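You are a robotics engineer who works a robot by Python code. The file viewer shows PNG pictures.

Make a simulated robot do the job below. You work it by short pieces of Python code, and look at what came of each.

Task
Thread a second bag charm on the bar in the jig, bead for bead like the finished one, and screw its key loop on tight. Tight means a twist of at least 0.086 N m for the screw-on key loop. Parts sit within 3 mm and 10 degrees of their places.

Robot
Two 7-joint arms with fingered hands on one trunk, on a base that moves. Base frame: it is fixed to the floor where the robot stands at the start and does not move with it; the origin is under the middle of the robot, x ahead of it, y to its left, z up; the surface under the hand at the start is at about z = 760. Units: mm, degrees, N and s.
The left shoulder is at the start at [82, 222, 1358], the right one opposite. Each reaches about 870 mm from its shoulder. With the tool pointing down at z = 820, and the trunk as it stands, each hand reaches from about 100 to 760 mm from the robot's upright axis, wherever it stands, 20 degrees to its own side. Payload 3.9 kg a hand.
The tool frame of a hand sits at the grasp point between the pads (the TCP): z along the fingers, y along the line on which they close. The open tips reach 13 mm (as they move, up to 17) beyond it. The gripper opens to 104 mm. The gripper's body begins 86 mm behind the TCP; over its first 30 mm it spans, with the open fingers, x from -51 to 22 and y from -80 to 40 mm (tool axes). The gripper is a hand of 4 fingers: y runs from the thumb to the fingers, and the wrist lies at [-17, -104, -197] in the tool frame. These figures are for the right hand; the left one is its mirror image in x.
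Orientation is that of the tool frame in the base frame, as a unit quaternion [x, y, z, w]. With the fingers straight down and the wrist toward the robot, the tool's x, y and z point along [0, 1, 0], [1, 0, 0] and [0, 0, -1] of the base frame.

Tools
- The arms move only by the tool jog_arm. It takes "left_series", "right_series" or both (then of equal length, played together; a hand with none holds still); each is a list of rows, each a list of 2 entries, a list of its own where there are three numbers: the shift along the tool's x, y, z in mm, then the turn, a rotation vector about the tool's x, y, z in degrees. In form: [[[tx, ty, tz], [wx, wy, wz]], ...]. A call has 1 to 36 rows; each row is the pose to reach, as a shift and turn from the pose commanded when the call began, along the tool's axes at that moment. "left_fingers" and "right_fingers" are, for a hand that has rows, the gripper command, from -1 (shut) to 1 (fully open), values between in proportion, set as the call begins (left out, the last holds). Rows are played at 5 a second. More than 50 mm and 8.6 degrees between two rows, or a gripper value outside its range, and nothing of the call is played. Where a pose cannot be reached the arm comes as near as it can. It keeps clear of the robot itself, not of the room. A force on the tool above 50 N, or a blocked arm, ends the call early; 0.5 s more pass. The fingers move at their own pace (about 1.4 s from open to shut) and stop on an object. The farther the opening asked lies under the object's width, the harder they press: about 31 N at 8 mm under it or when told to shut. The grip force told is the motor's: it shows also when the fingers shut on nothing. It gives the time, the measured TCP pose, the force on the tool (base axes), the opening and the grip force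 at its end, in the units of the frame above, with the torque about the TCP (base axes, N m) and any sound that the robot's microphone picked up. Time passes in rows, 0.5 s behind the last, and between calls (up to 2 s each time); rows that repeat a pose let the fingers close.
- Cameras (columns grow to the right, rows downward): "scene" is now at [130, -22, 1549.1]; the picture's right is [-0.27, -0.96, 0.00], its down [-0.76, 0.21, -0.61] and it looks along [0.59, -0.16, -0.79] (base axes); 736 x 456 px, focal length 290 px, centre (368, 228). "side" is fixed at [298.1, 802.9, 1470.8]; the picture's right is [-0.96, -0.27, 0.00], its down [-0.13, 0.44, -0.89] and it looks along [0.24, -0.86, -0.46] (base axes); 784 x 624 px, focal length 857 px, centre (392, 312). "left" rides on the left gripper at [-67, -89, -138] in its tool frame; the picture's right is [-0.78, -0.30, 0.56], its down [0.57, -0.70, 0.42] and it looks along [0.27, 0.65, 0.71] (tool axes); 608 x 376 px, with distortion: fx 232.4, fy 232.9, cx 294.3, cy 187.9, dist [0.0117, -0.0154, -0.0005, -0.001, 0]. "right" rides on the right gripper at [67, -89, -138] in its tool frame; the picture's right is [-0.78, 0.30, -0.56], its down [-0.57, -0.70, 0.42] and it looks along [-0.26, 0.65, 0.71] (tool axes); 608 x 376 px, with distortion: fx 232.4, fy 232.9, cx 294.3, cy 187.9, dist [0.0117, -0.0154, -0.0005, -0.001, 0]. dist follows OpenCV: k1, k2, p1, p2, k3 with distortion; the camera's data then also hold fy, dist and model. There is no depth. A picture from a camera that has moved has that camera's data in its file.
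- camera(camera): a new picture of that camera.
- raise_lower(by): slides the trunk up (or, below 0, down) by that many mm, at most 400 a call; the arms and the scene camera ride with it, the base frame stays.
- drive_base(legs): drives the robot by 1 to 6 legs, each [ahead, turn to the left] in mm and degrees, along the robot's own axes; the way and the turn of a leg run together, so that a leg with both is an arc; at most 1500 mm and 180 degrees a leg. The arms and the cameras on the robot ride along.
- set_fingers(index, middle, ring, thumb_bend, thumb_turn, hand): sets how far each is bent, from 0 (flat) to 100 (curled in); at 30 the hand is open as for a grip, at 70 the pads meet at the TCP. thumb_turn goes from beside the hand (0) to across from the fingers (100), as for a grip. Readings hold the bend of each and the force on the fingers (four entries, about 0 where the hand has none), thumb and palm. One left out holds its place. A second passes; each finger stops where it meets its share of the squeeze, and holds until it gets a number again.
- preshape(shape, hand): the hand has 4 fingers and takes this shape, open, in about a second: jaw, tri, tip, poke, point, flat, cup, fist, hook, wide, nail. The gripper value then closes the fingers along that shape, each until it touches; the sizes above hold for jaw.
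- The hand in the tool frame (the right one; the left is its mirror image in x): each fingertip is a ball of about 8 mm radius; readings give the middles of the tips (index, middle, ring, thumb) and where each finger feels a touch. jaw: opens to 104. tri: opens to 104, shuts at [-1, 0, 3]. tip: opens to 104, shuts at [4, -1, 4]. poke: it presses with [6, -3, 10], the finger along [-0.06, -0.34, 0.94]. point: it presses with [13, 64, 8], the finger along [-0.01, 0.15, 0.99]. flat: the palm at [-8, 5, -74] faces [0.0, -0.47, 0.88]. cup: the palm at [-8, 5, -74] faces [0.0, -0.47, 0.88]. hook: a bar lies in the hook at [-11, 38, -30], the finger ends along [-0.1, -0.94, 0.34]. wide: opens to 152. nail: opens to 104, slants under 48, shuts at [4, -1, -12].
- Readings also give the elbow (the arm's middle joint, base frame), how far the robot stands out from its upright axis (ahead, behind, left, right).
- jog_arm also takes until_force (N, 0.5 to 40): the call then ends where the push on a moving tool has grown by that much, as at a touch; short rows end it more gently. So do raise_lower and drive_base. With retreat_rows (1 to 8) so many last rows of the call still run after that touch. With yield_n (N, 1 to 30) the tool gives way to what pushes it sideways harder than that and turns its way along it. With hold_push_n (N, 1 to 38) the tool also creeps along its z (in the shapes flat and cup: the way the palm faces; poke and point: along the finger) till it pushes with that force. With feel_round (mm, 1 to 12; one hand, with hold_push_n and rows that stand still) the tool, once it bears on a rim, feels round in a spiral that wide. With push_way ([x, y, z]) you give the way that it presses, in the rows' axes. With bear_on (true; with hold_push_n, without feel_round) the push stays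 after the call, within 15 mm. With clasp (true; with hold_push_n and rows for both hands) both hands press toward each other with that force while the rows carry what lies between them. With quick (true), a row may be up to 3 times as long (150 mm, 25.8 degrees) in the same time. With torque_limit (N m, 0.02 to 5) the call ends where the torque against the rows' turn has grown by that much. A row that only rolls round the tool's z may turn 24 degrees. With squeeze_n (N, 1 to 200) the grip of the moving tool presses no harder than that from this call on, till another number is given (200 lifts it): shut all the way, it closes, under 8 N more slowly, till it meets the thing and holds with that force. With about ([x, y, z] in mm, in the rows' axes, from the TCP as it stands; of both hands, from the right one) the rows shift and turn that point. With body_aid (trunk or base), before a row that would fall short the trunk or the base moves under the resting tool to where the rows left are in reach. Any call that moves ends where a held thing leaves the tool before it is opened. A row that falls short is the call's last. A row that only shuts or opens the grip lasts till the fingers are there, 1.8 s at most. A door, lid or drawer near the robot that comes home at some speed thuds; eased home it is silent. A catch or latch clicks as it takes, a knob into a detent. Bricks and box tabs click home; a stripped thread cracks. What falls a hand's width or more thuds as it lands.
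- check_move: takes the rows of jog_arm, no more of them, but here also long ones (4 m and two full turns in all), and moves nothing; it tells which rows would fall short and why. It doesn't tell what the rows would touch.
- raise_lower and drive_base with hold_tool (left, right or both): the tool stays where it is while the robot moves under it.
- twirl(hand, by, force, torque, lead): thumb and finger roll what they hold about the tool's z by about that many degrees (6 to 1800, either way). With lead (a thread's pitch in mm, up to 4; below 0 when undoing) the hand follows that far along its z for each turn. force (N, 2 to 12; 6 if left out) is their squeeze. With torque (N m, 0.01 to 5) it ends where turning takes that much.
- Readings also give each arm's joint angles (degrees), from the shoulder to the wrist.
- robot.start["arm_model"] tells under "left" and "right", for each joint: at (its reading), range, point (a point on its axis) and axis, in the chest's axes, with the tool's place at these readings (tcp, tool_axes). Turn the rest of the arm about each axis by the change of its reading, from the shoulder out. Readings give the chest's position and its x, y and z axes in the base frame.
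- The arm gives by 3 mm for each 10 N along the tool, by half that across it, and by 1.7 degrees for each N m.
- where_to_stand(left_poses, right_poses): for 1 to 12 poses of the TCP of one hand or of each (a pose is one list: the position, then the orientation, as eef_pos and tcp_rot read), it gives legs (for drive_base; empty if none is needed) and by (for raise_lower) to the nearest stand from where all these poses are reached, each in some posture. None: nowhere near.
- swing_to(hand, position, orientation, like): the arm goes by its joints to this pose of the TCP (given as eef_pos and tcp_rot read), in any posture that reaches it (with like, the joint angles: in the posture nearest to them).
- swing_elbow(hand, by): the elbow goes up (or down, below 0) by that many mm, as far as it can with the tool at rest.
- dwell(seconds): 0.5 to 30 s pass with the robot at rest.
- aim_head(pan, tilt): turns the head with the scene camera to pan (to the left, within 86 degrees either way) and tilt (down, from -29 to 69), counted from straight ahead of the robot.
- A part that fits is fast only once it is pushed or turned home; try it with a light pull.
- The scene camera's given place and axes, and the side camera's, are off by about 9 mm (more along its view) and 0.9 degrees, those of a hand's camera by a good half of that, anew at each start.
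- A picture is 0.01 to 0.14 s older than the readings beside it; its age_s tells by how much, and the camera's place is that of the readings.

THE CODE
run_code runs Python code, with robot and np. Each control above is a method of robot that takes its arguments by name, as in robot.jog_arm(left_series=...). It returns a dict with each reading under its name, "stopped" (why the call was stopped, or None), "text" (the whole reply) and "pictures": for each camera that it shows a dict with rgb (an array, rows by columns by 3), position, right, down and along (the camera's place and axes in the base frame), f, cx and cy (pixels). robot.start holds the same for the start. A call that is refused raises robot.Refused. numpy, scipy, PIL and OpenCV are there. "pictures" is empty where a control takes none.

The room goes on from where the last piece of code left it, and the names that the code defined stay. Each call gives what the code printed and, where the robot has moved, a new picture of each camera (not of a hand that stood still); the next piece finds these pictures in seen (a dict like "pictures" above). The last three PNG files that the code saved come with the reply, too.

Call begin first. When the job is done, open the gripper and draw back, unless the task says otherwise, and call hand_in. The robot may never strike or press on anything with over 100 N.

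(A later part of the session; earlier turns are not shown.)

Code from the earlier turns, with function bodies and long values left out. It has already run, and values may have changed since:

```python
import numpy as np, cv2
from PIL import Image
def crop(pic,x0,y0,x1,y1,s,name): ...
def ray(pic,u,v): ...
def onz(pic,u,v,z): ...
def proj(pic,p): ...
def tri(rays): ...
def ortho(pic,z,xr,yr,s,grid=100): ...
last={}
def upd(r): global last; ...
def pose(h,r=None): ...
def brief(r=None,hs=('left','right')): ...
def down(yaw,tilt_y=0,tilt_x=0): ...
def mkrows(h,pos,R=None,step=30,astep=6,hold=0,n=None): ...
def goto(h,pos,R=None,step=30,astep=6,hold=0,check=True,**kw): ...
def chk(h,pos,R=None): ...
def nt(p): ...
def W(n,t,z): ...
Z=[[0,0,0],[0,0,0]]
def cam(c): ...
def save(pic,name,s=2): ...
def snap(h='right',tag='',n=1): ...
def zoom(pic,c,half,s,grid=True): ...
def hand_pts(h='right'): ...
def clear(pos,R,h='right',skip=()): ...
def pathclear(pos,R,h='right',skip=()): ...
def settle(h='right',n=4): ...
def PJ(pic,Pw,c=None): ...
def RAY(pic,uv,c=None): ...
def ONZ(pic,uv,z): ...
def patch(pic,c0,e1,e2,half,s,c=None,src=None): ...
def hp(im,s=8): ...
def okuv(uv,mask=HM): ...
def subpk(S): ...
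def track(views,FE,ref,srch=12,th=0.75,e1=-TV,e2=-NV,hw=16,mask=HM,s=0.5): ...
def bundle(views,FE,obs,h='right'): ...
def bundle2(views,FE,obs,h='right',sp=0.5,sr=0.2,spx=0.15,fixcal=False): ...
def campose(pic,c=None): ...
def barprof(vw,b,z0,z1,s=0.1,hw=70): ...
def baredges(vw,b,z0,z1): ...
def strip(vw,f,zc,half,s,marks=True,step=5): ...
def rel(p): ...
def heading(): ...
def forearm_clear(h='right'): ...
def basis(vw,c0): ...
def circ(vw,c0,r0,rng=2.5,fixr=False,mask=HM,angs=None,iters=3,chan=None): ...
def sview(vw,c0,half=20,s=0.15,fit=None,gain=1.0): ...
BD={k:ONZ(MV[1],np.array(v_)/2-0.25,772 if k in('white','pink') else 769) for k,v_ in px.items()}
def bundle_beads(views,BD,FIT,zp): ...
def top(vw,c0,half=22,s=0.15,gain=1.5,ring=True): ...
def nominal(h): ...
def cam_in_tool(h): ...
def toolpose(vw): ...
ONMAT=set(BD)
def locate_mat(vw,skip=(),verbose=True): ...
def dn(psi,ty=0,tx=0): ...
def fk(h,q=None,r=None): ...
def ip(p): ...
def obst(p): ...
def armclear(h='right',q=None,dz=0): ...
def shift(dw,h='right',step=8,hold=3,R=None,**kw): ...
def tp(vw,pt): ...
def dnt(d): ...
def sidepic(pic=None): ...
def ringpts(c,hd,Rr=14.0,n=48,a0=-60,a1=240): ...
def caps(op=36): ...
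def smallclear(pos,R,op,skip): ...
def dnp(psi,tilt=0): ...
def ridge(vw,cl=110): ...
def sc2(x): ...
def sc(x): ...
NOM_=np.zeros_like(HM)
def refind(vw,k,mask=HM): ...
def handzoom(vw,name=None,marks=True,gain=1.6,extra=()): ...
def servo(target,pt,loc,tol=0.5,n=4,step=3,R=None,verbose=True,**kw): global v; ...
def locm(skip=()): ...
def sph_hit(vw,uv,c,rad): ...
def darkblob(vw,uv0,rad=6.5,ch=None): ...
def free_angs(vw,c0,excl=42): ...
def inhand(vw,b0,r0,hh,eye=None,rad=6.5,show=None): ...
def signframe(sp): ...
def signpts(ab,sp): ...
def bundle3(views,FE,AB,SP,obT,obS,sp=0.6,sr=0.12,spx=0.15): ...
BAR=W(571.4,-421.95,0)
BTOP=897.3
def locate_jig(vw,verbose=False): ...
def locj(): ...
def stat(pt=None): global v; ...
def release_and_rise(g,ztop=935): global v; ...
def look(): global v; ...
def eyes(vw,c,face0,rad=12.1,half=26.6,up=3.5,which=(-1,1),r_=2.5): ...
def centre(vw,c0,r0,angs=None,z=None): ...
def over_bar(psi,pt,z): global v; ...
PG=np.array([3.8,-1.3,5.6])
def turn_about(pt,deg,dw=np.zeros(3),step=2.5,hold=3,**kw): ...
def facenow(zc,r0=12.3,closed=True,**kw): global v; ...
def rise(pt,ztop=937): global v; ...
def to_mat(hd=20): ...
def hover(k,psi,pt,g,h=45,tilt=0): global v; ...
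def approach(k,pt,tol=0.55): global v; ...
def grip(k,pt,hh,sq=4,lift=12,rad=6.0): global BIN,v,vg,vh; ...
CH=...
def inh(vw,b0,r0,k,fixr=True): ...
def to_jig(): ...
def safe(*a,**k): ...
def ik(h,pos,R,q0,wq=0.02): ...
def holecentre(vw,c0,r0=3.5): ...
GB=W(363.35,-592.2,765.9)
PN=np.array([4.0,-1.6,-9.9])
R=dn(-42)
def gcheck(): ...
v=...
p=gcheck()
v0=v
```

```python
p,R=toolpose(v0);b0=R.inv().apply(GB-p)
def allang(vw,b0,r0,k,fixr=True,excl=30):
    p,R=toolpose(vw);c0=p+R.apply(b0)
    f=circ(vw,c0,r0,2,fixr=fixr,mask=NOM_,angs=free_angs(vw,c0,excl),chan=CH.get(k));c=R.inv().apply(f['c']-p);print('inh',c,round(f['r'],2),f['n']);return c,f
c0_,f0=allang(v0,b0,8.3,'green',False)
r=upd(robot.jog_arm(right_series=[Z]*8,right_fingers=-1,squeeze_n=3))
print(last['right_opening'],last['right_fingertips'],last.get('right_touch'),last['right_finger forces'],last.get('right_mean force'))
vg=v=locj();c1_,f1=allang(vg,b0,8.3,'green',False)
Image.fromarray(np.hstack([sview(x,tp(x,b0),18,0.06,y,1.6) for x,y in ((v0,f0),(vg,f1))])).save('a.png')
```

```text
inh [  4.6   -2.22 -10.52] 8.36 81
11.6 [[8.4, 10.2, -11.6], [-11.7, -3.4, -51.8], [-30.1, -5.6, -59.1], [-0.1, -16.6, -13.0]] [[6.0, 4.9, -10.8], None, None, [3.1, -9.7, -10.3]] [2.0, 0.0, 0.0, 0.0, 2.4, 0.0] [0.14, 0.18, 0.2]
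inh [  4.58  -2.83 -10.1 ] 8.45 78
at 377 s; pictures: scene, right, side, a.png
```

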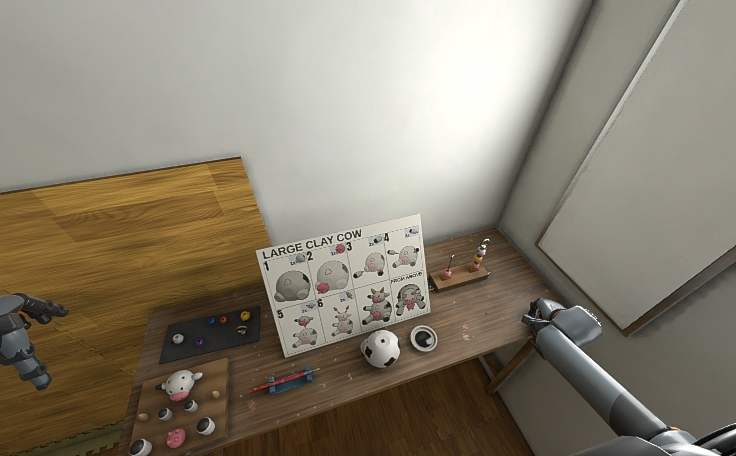

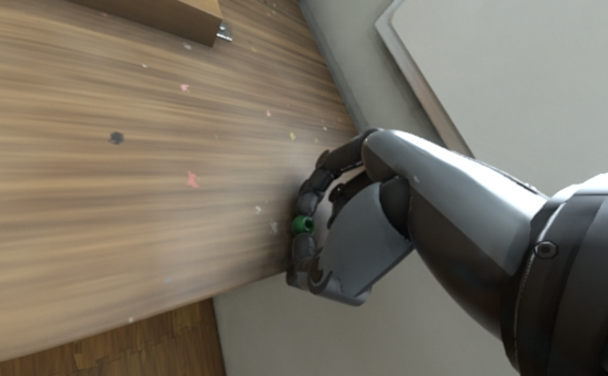

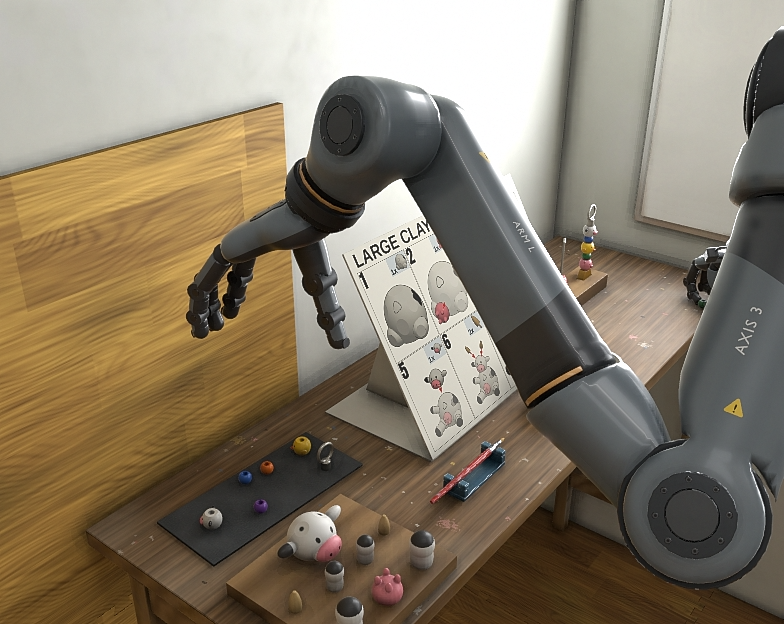

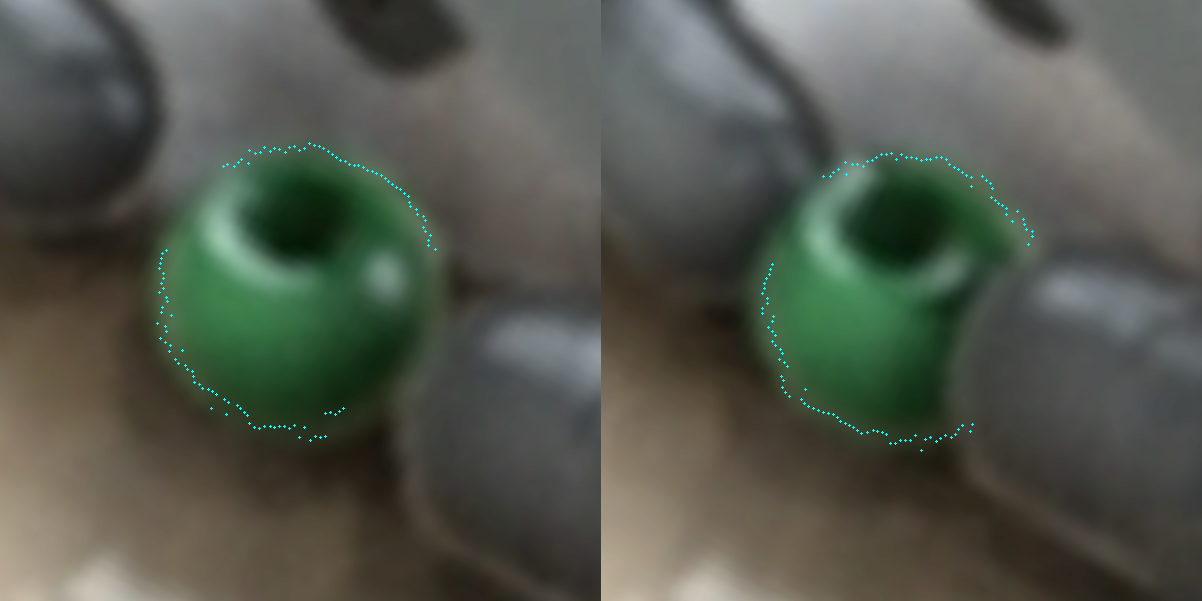

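```python
BIN=c1_.copy()
def chk_hold():
    ff=last['right_finger forces'];assert ff[0]>1 and ff[4]>1 and not last['stopped'],(ff,last['stopped'])
shift(np.array([0,0,7.]),step=2);chk_hold()
v=locj();c2_,f2=allang(v,BIN,8.35,'green');print(last['right_fingertips'],last.get('right_touch'),last['right_finger forces'])
shift(W(45,20,0),step=5,hold=1);chk_hold()
shift(W(45,85,0),step=8,hold=2);chk_hold()
upd(robot.dwell(seconds=15));chk_hold()
vh=v=locj();c3_,f3=allang(v,BIN,8.35,'green');print(last['right_fingertips'],last.get('right_touch'),last['right_finger forces'],nt(tp(v,BIN)))
Image.fromarray(np.hstack([sview(x,tp(x,BIN),18,0.06,y,1.6) for x,y in ((vg,f1),(vh,f3))])).save('a.png')
```

```text
inh [  4.87  -2.68 -10.06] 8.35 72
[[8.4, 10.2, -11.6], [-11.7, -3.4, -51.8], [-30.1, -5.6, -59.1], [-0.1, -16.6, -13.0]] [[5.9, 4.4, -10.7], None, None, [2.9, -8.6, -12.1]] [2.0, 0.0, 0.0, 0.0, 2.1, 0.0]
inh [ 4.97 -2.86 -9.87] 8.35 61
[[8.4, 10.2, -11.6], [-11.7, -3.4, -51.8], [-30.1, -5.6, -59.1], [-0.1, -16.6, -13.0]] [[6.1, 4.6, -10.9], None, None, [1.9, -9.3, -12.1]] [2.8, 0.1, 0.1, 0.0, 2.8, 0.0] [ 454.12 -488.2   772.99]
at 399 s; pictures: scene, right, side, a.png
```

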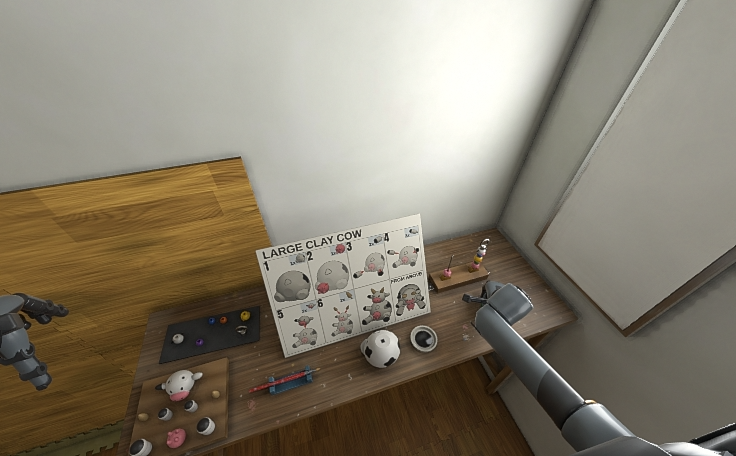

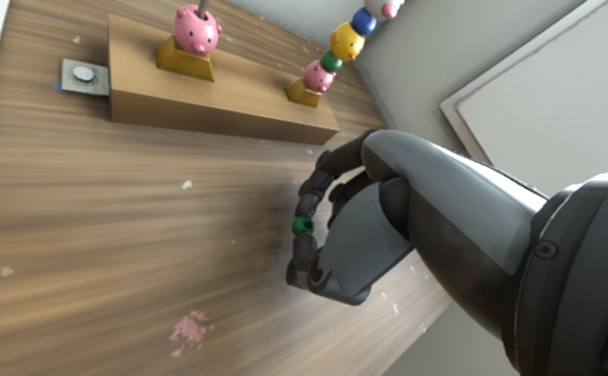

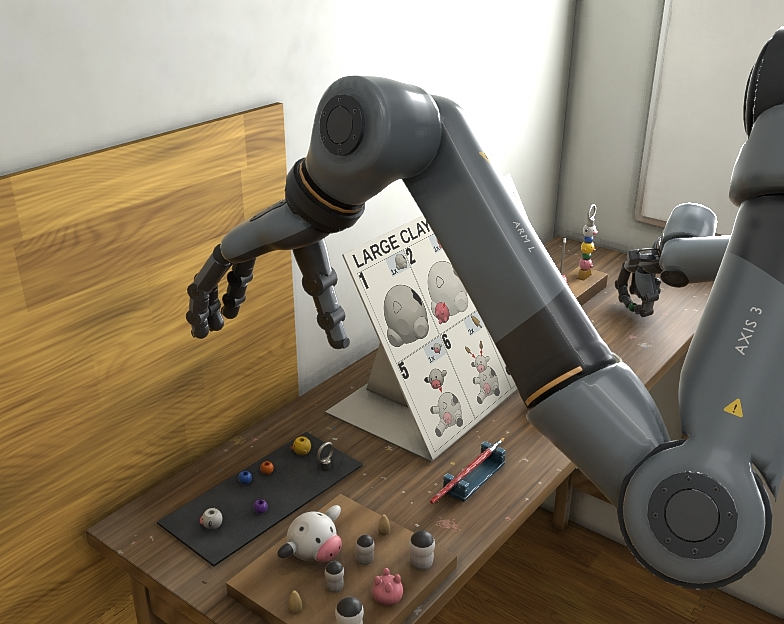

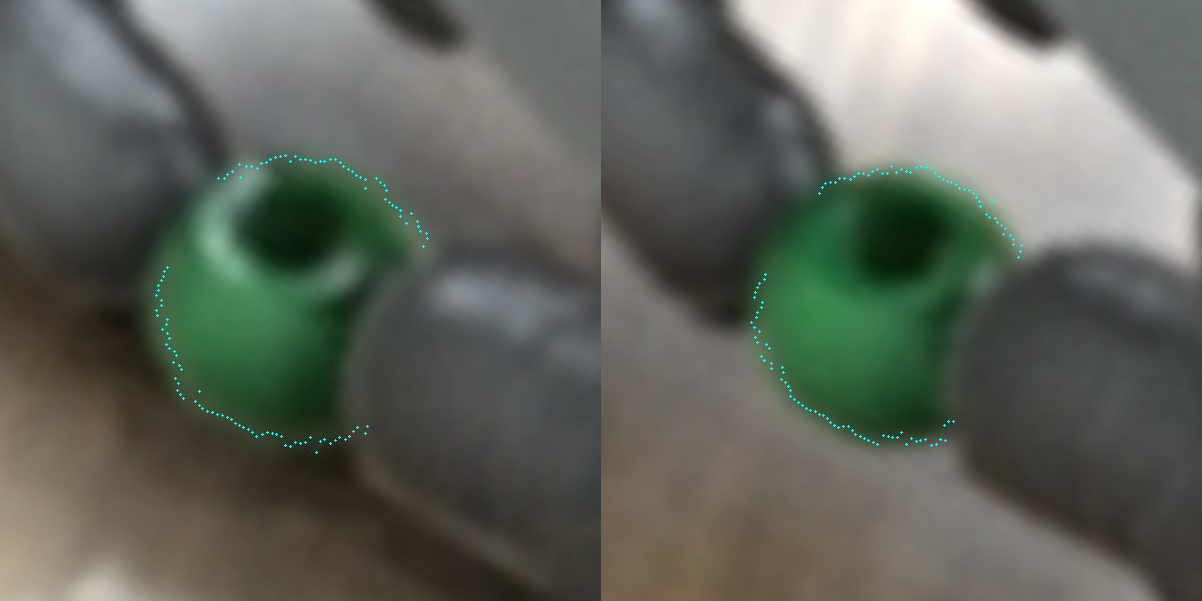

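```python
BIN=c3_.copy()
safe(W(465,-450,850),dn(-20),step=10,astep=3,skip=['table']);chk_hold()
safe(W(490,-430,935),dn(5),step=10,astep=3);chk_hold();print(armclear(),last['right_joint angles'])
R=dn(5);safe(BAR+[0,0,935]-R.apply(BIN),R,step=8,hold=3,margin=5);chk_hold()
v=locj();c,f=allang(v,BIN,8.35,'green');BIN=c.copy();print(armclear(),armclear(dz=-105),last['right_joint angles'])
servo(BAR+[0,0,BTOP+6.6+3],BIN,locj,tol=0.4,n=5,step=4,R=R);chk_hold()
c,f=allang(v,BIN,8.35,'green');print(dnt(tp(v,c)-BAR))
handzoom(v,'a.png',gain=1.2,extra=[tp(v,BIN),BAR+[0,0,BTOP],BAR+[0,0,880],BAR+[0,0,860]]);
crop(cam('side'),540,200,600,270,12,'b.png')
```

```text
{'rwall': 161, 'fin': 221, 'sign': 253, 'bar': 257} [-7.1, 60.9, -13.2, 109.2, 44.7, -46.1, 17.7]
inh [ 4.67 -3.03 -9.9 ] 8.35 81
{'fin': 170, 'rwall': 171, 'sign': 175, 'bar': 202} {'fin': 81, 'bar': 117, 'sign': 124, 'rwall': 171} [12.0, 53.8, -22.2, 92.2, 46.5, -48.2, 13.1]
  servo err [ 1.9  -1.12 -1.54]
  servo err [-0.77  0.7   0.23]
  servo err [-0.24 -0.62  0.28]
  servo err [ 0.22  0.32 -0.93]
  servo err [-0.61  0.56 -0.17]
inh [ 4.69 -3.01 -9.91] 8.35 68
[ -0.6    0.58 906.73]
at 413 s; pictures: scene, right, side, a.png, b.png
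```

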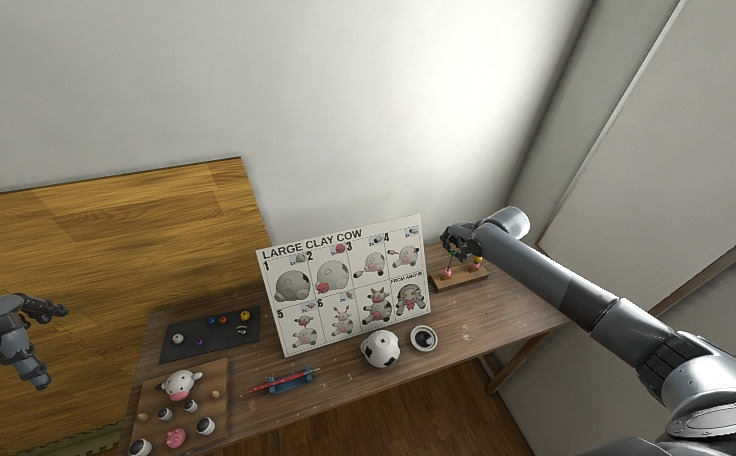

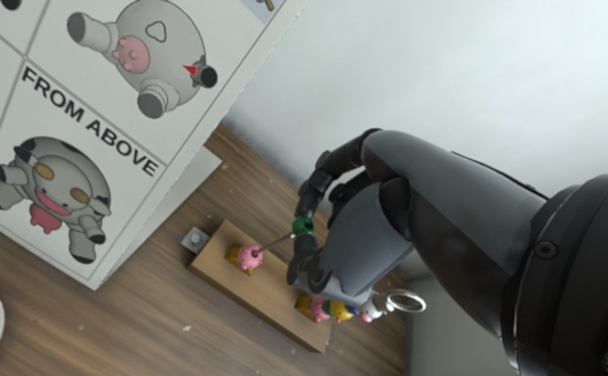

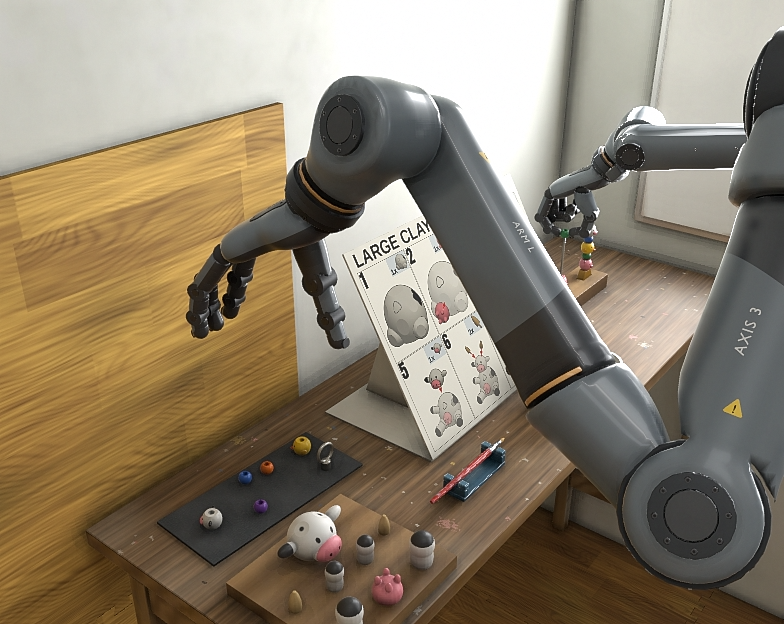

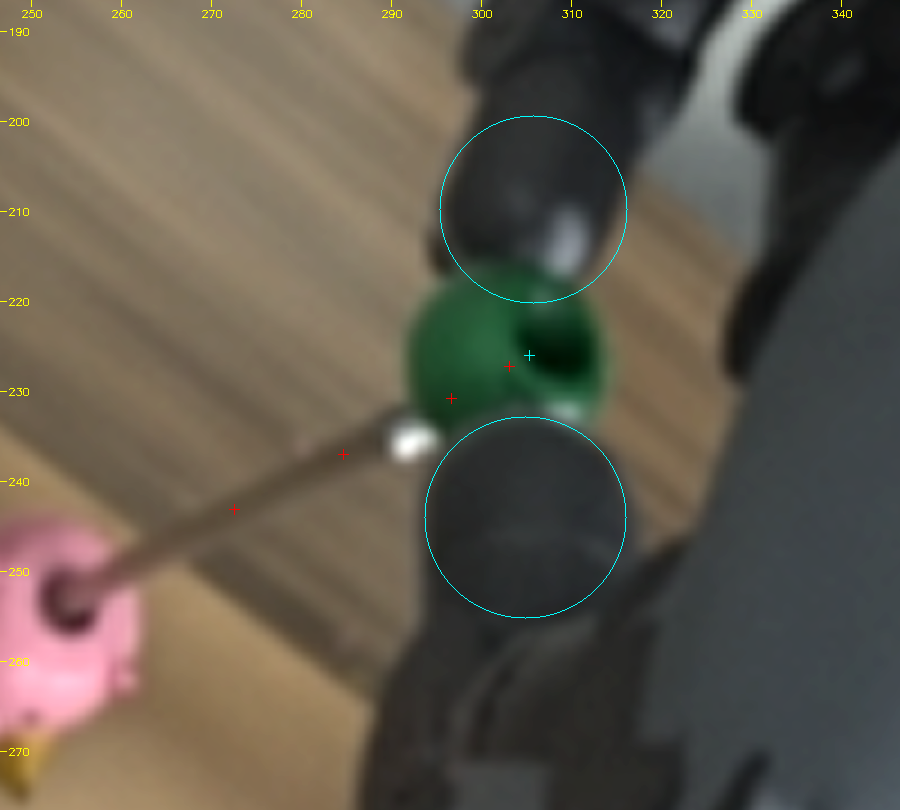

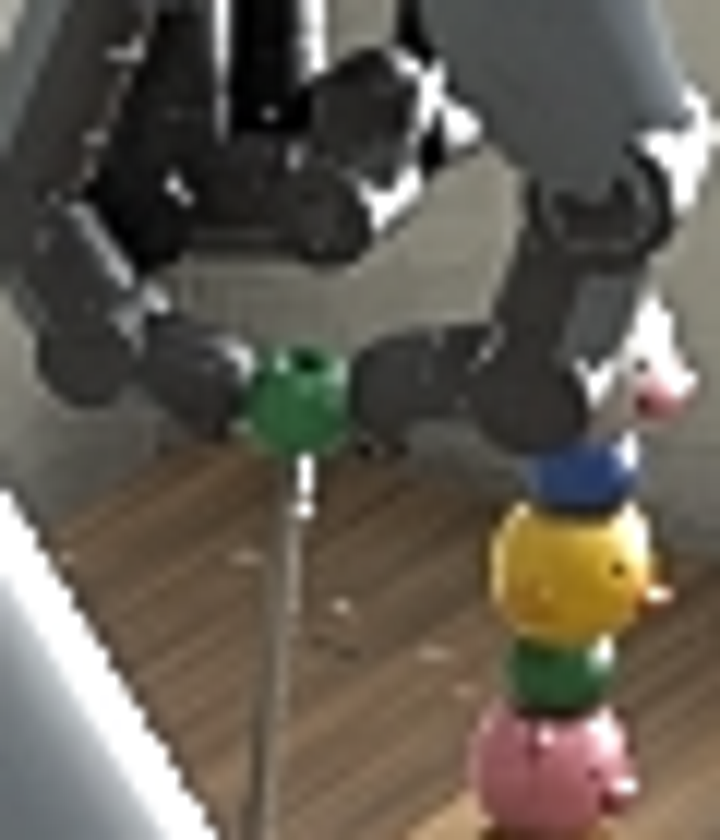

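```python
shift(W(0.1,-0.4,-8),step=1.2,until_force=1.5)
q=stat();c,f=allang(v,BIN,8.35,'green')
handzoom(v,'a.png',gain=1.2,extra=[tp(v,BIN),BAR+[0,0,BTOP]]);
crop(cam('side'),540,200,600,270,12,'b.png')
```

```text
off [-0.29 -0.4 ] z 899.75 F [0.19, -0.04, 0.03] fingers [2.8, 0.0, 0.0, 0.1, 2.9, 0.0] None
inh [ 4.67 -2.98 -9.94] 8.35 69
at 415 s; pictures: scene, right, side, a.png, b.png
```

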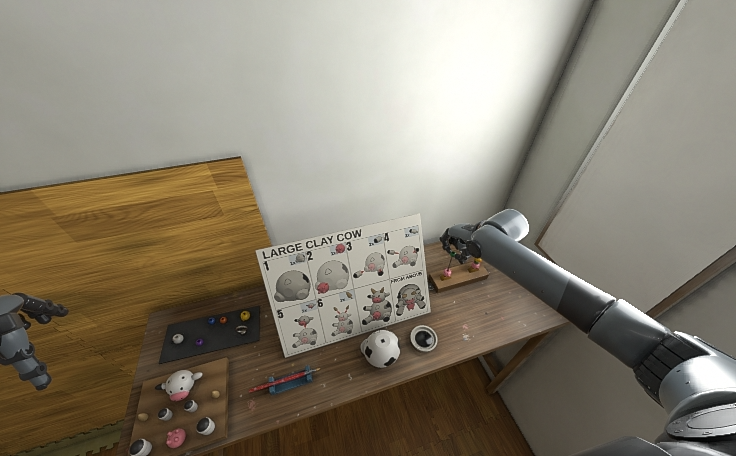

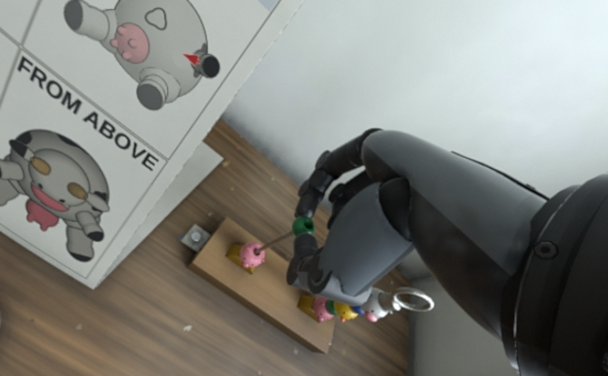

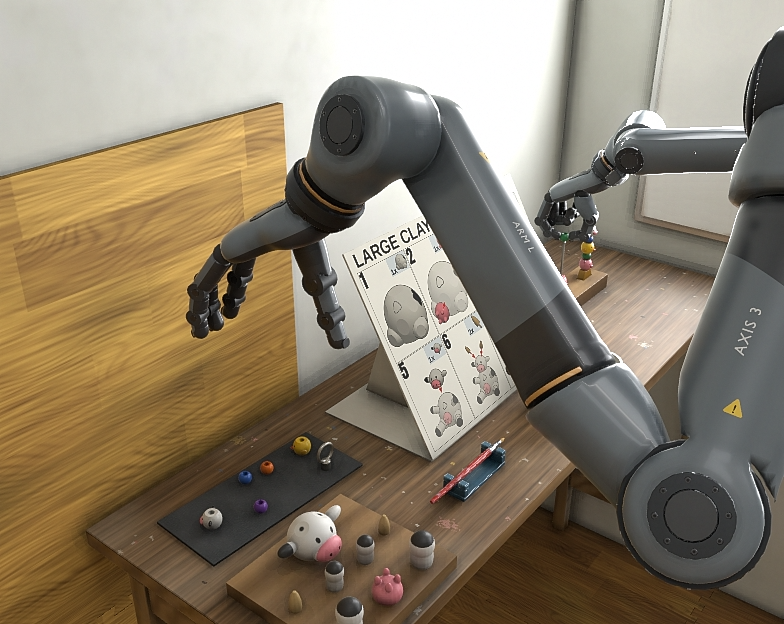

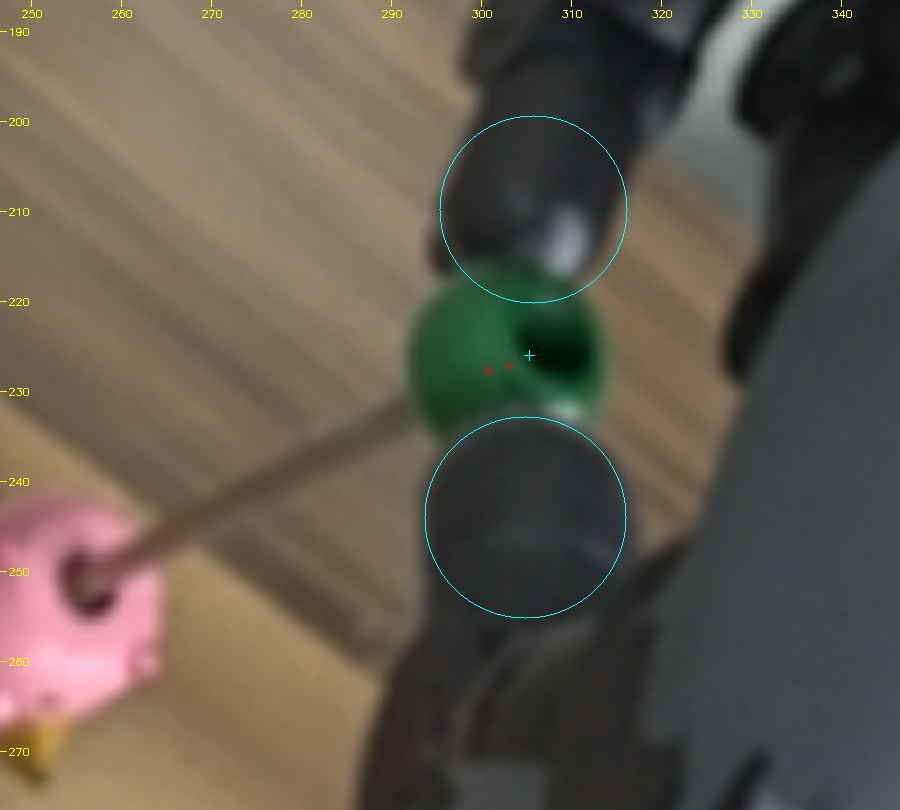

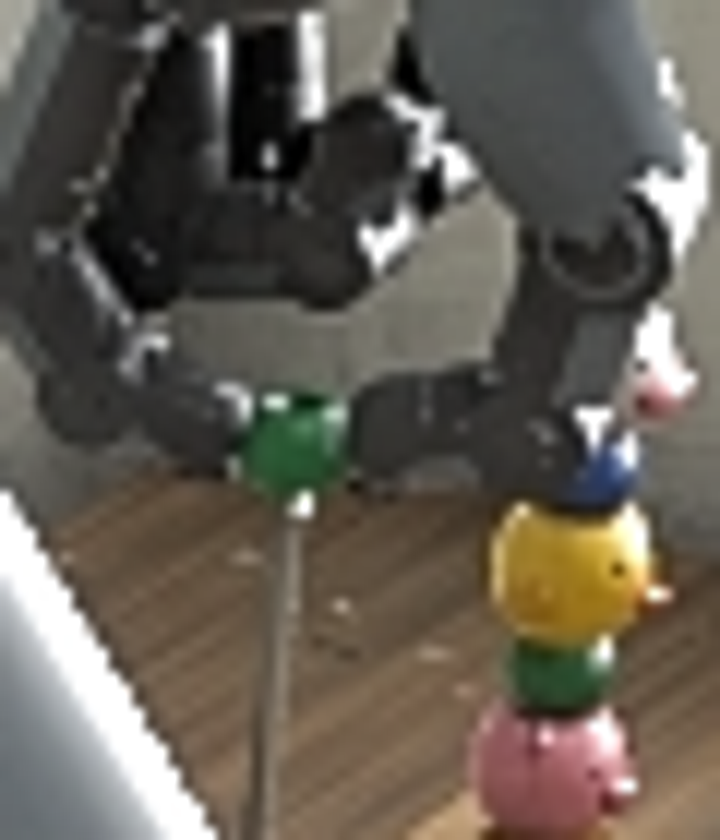

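```python
def slide(zs,step=3):
    global q
    for zt in zs:
        e=BAR+[0,0,zt]-q;e[:2]*=0.7
        r=shift(e,step=step if zt>zs[-1]+12 else 1.5,until_force=2)
        q=stat()
        if r['stopped']: break
slide((888,868,848,837,831))
print(armclear(),clear(*pose('right')))
handzoom(v,'a.png',gain=1.2,extra=[tp(v,BIN)]);
```

```text
off [-0.5   0.66] z 888.55 F [-0.19, 0.17, -0.08] fingers [2.8, 0.1, 0.0, 0.0, 3.0, 0.0] None
off [ 0.4  -0.18] z 867.36 F [0.07, -0.56, -0.43] fingers [2.8, 0.1, 0.1, 0.0, 2.8, 0.1] None
off [ 0.14 -0.06] z 848.11 F [-0.14, 0.09, -0.12] fingers [2.8, 0.0, 0.0, 0.0, 2.9, 0.0] None
off [ 0.35 -0.3 ] z 836.37 F [0.0, 0.0, 0.21] fingers [2.8, 0.0, 0.0, 0.0, 2.9, 0.0] None
off [-1.12  1.2 ] z 830.27 F [-0.19, -0.28, 0.5] fingers [2.9, 0.0, 0.0, 0.1, 2.9, 0.1] None
{'fin': 83, 'bar': 119, 'sign': 123, 'rwall': 171} {'table': np.float64(45.01392627759287), 'back': np.float64(103.48529915443896), 'rwall': np.float64(191.05398634082172), 'sign': np.float64(53.24082627734197), 'fin': np.float64(34.770181087545765), 'bar': np.float64(-12.986907542998477), 'cow': np.float64(174.3946680929683), 'cowhead': np.float64(643.5920943684241), 'board': np.float64(554.645502195396)}
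at 425 s; pictures: scene, right, side, a.png
```

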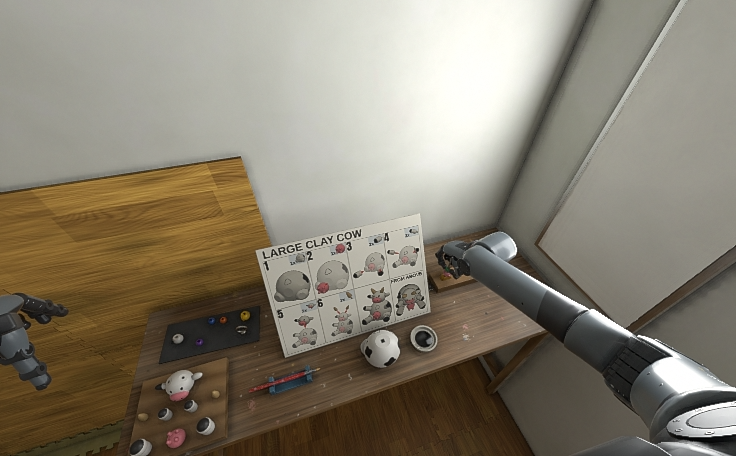

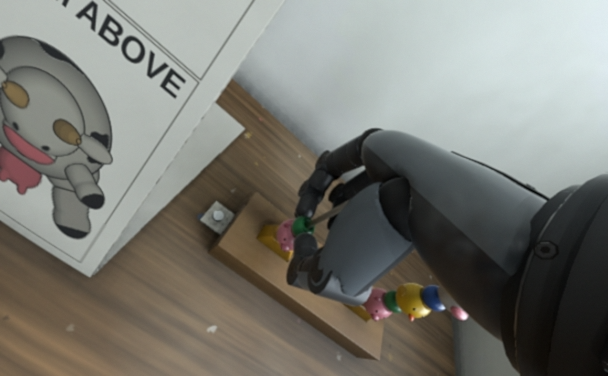

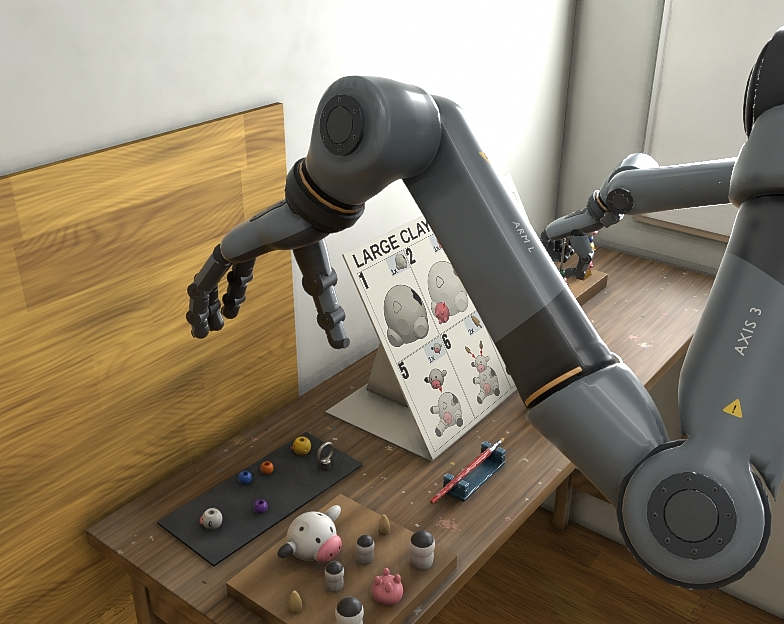

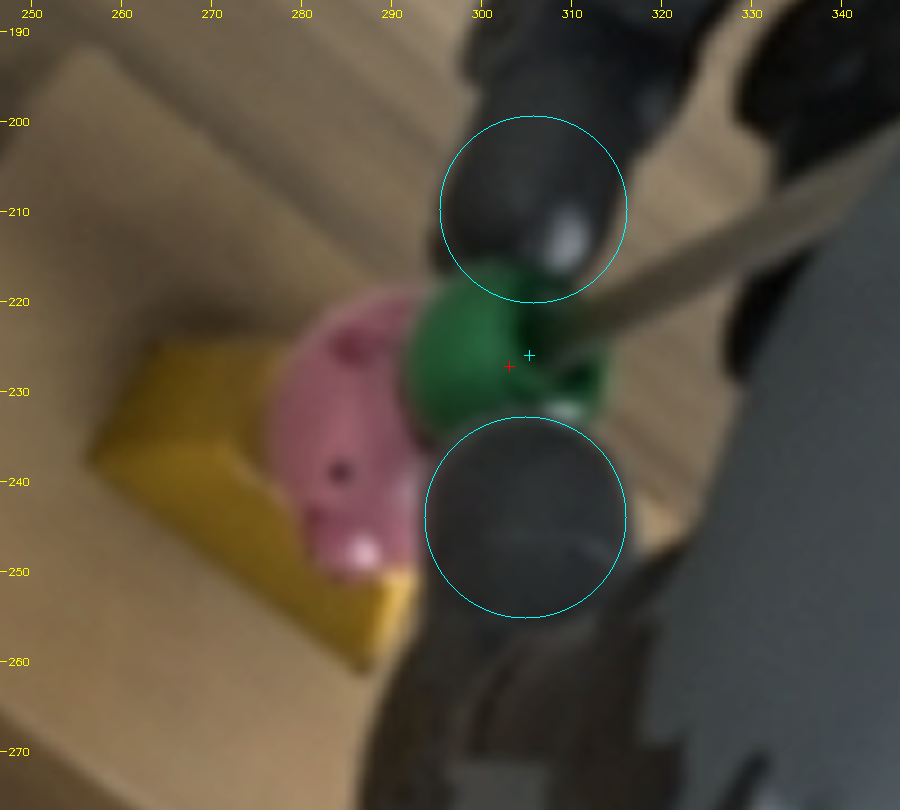

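```python
r=upd(robot.jog_arm(right_series=[Z]*5,right_fingers=-0.53))
vo=v=locj();print(last['right_opening'],last['right_finger forces'],eyes(v,BAR+W(0.25,-0.5,812.2),180,which=(-1,)))
rise(BIN,945)
vr=v
safe(W(490,-425,950),dn(5),step=15,astep=5,margin=10)
r=upd(robot.preshape(shape='tip',hand='right'))
r=upd(robot.jog_arm(right_series=[Z]*5,right_fingers=-0.35))
v=locj()
Image.fromarray(np.hstack([handzoom(vo,gain=1.3,marks=False)[:750],sview(vr,BAR+[0,0,825],30,0.08)[:750]])).save('a.png')
```

```text
24.9 [0.0, 0.1, 0.0, 0.0, 0.0, 0.0] [(181.1, 4.2)]
risen [  0.45  -1.83 946.26]
!! goto right err [-0.21  1.21 -2.6 ] 0.24 None
at 437 s; pictures: scene, right, side, a.png
```

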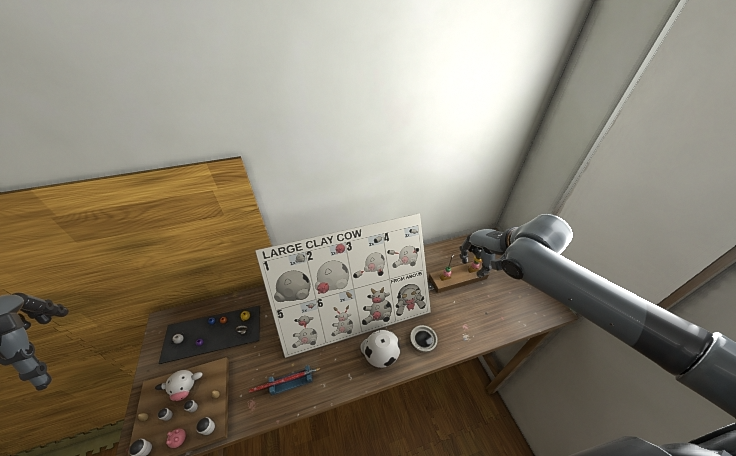

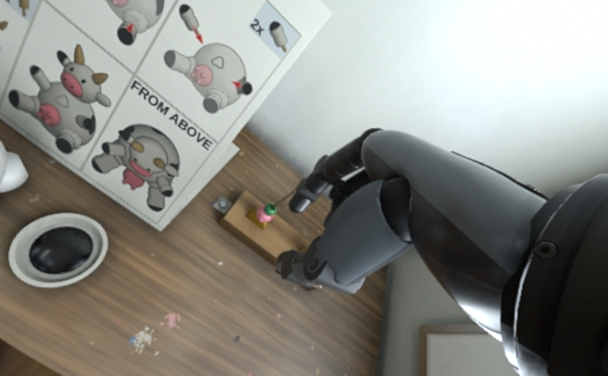

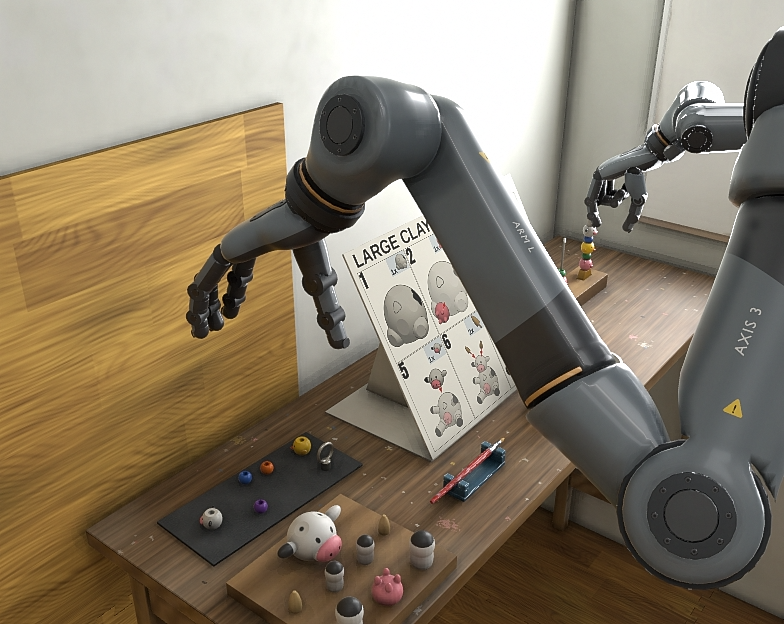

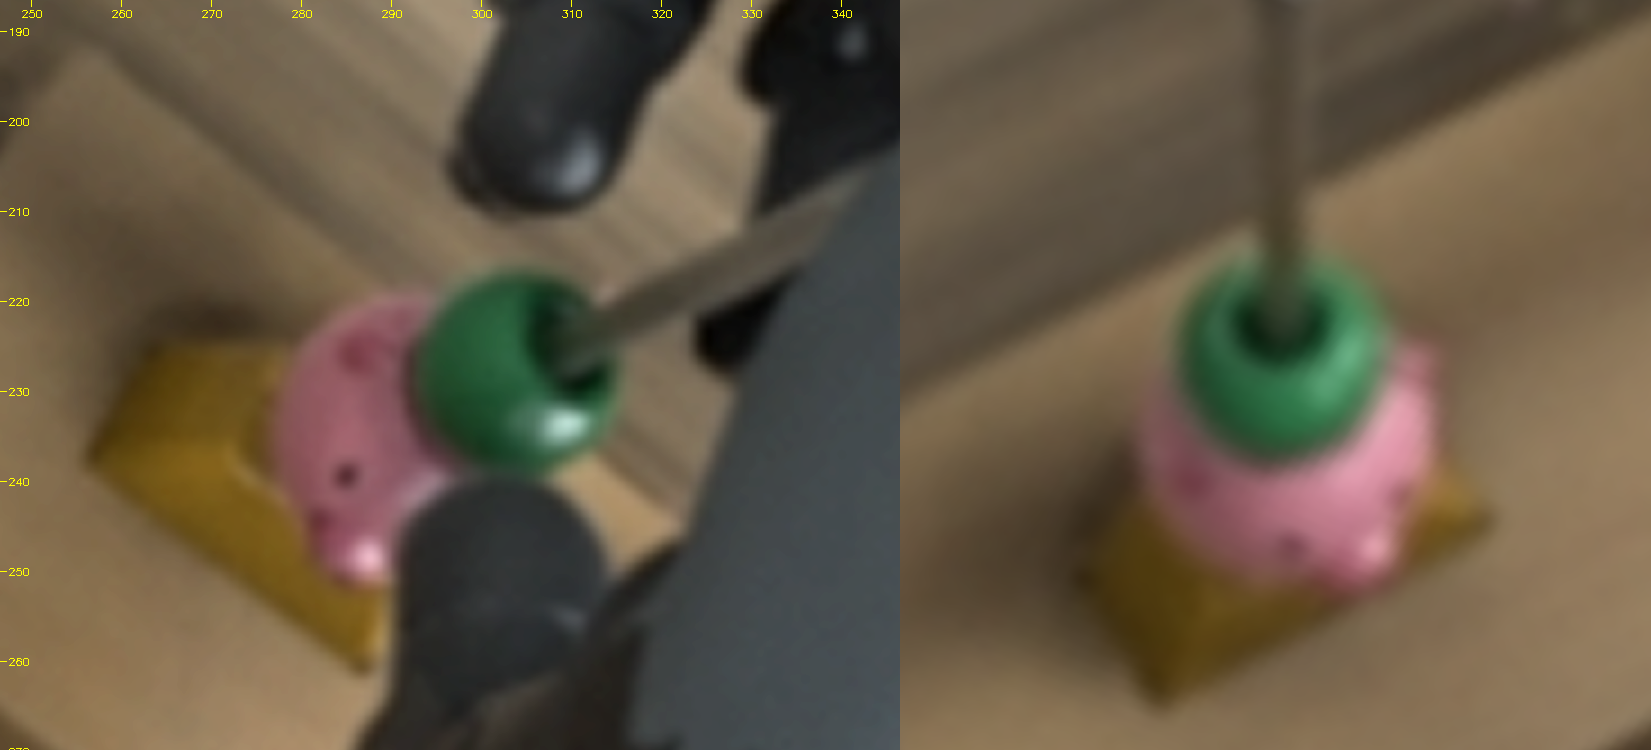

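```python
to_mat()
for k in BD:
    if k in ONMAT: print(k,nt(BD[k]))
for psi in range(-70,50,10):
    R=dn(psi);pos=BD['yellow']-R.apply(PG)
    print(psi,smallclear(pos,R,31,['yellow']),{a:round(x) for a,x in clear(pos,R).items() if x<60 and a!='table'},robot.check_move(right_series=mkrows('right',pos,R,60,12))['text'][:22].replace('\n',''))
```

```text
travel {'cow': 234, 'rwall': 235, 'sign': 258, 'table': 267} [-1.1, 38.2, -33.0, 124.6, 0.5, -77.5, 55.9] [  67.16 -393.39 1092.  ]
[-2.7, -0.2, 19.9] [493.55 170.82 959.3 ] {'cow': 200, 'sign': 202, 'back': 252, 'board': 262}
white [624.15 355.2  771.69]
blue [653.69 271.99 768.58]
orange [645.61 240.28 768.56]
purple [596.6  300.3  768.53]
yellow [638.7  179.13 771.73]
-70 {'loop': 14.1, 'orange': 24.9} {'back': 47, 'sign': 17} every row is in reach
-60 {'loop': 18.2, 'orange': 29.3} {'back': 58, 'sign': 14} every row is in reach
-50 {'loop': 13.2, 'orange': 33.8} {'back': 51, 'sign': 14} every row is in reach
-40 {'loop': 9.1, 'orange': 38.1} {'back': 45, 'sign': 15} every row is in reach
-30 {'loop': 5.8, 'orange': 42.2} {'back': 40, 'sign': 19} every row is in reach
-20 {'loop': 3.8, 'orange': 46.2} {'back': 37, 'sign': 24} every row is in reach
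-10 {'loop': 2.8, 'orange': 45.3} {'back': 36, 'sign': 31} every row is in reach
0 {'loop': 3.4, 'orange': 40.8} {'back': 36, 'sign': 28} every row is in reach
10 {'loop': 5.4, 'orange': 36.3} {'back': 33, 'sign': 19} every row is in reach
20 {'loop': 9.3, 'orange': 31.9} {'back': 29, 'sign': 8} every row is in reach
30 {'loop': 14.4, 'orange': 27.5} {'back': 26, 'sign': -8} every row is in reach
40 {'loop': 20.1, 'orange': 22.7} {'back': 26, 'sign': -23} every row is in reach
at 443 s; pictures: scene, right, left, side
```

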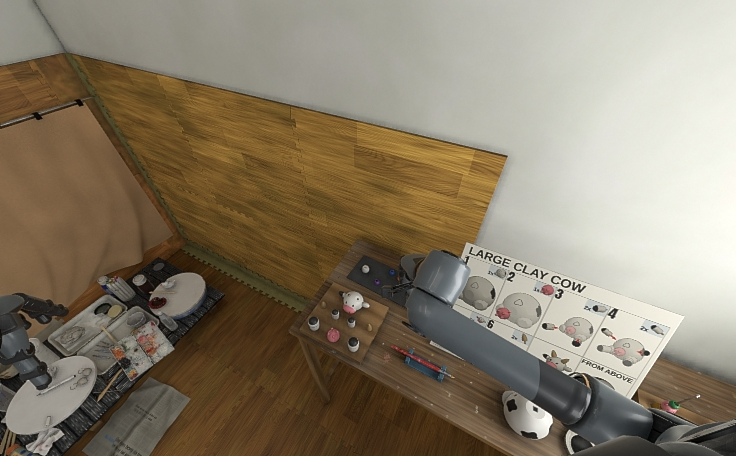

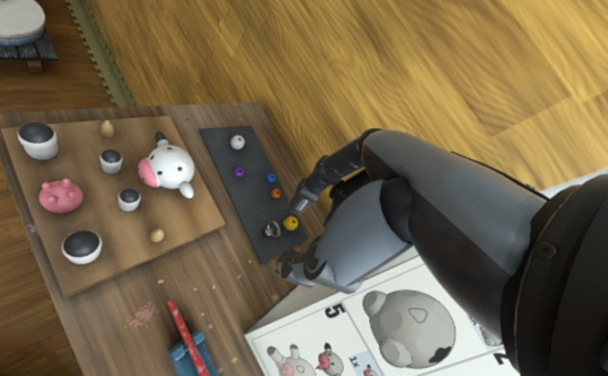

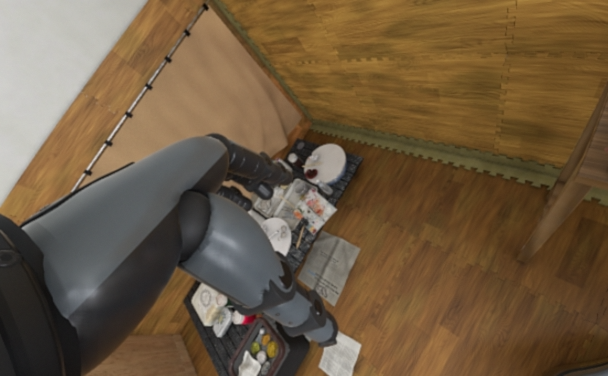

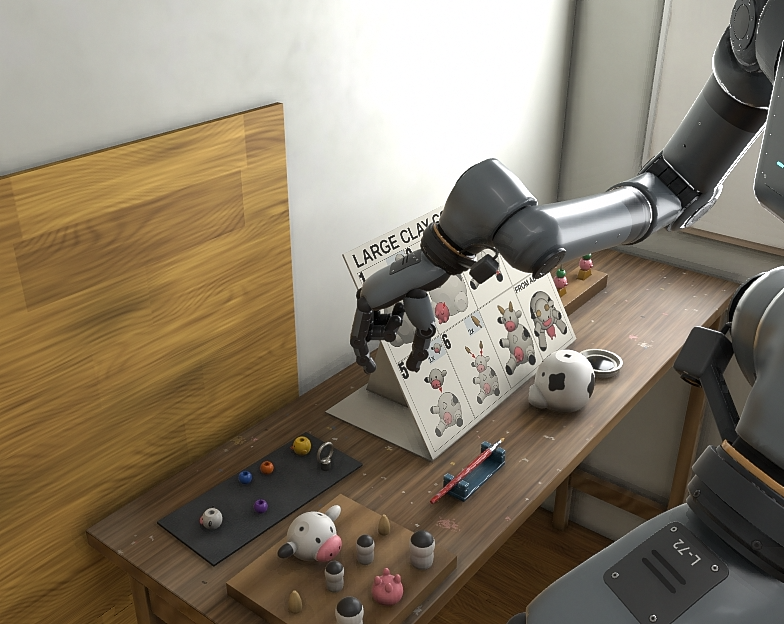

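```python
safe(W(560,230,920),dn(0),step=15,astep=5)
r=upd(robot.raise_lower(by=-70,hold_tool='right'))
if last['right_elbow'][2]<1090: upd(robot.swing_elbow(hand='right',by=1100-last['right_elbow'][2]))
print(armclear(),last['right_joint angles'],nt(np.array(last['right_elbow'])))
safe(W(620,220,890),dn(-45),step=15,astep=5)
PB=np.array([3.8,-1.5,5.9])
p=hover('yellow',-58,PB,-0.37)
save(v,'a.png')
```

```text
!! goto right err [-1.98  1.63 -4.3 ] 0.29 None
{'cow': 155, 'sign': 159, 'board': 200, 'back': 214} [32.9, 45.8, -52.7, 108.8, 16.9, -95.9, 98.5] [ 443.37 -134.5  1099.9 ]
yellow {'loop': 17.2, 'orange': 30.2} {'table': 2, 'back': 56, 'sign': 14} every row is in reach

!! goto right err [3.39 1.01 0.07] 0.49 None
!! goto right err [-2.51 -0.79  1.87] 0.12 None
yellow moved [ 0.04 -0.01  0.  ] r 12.53 n 56
[-2.54 -2.32 45.96] {'board': 77, 'cowhead': 79, 'sign': 92, 'back': 100} [36.4, 28.3, -45.2, 70.3, 19.7, -107.5, 133.1] 32.3
at 454 s; pictures: scene, right, left, side, a.png
```

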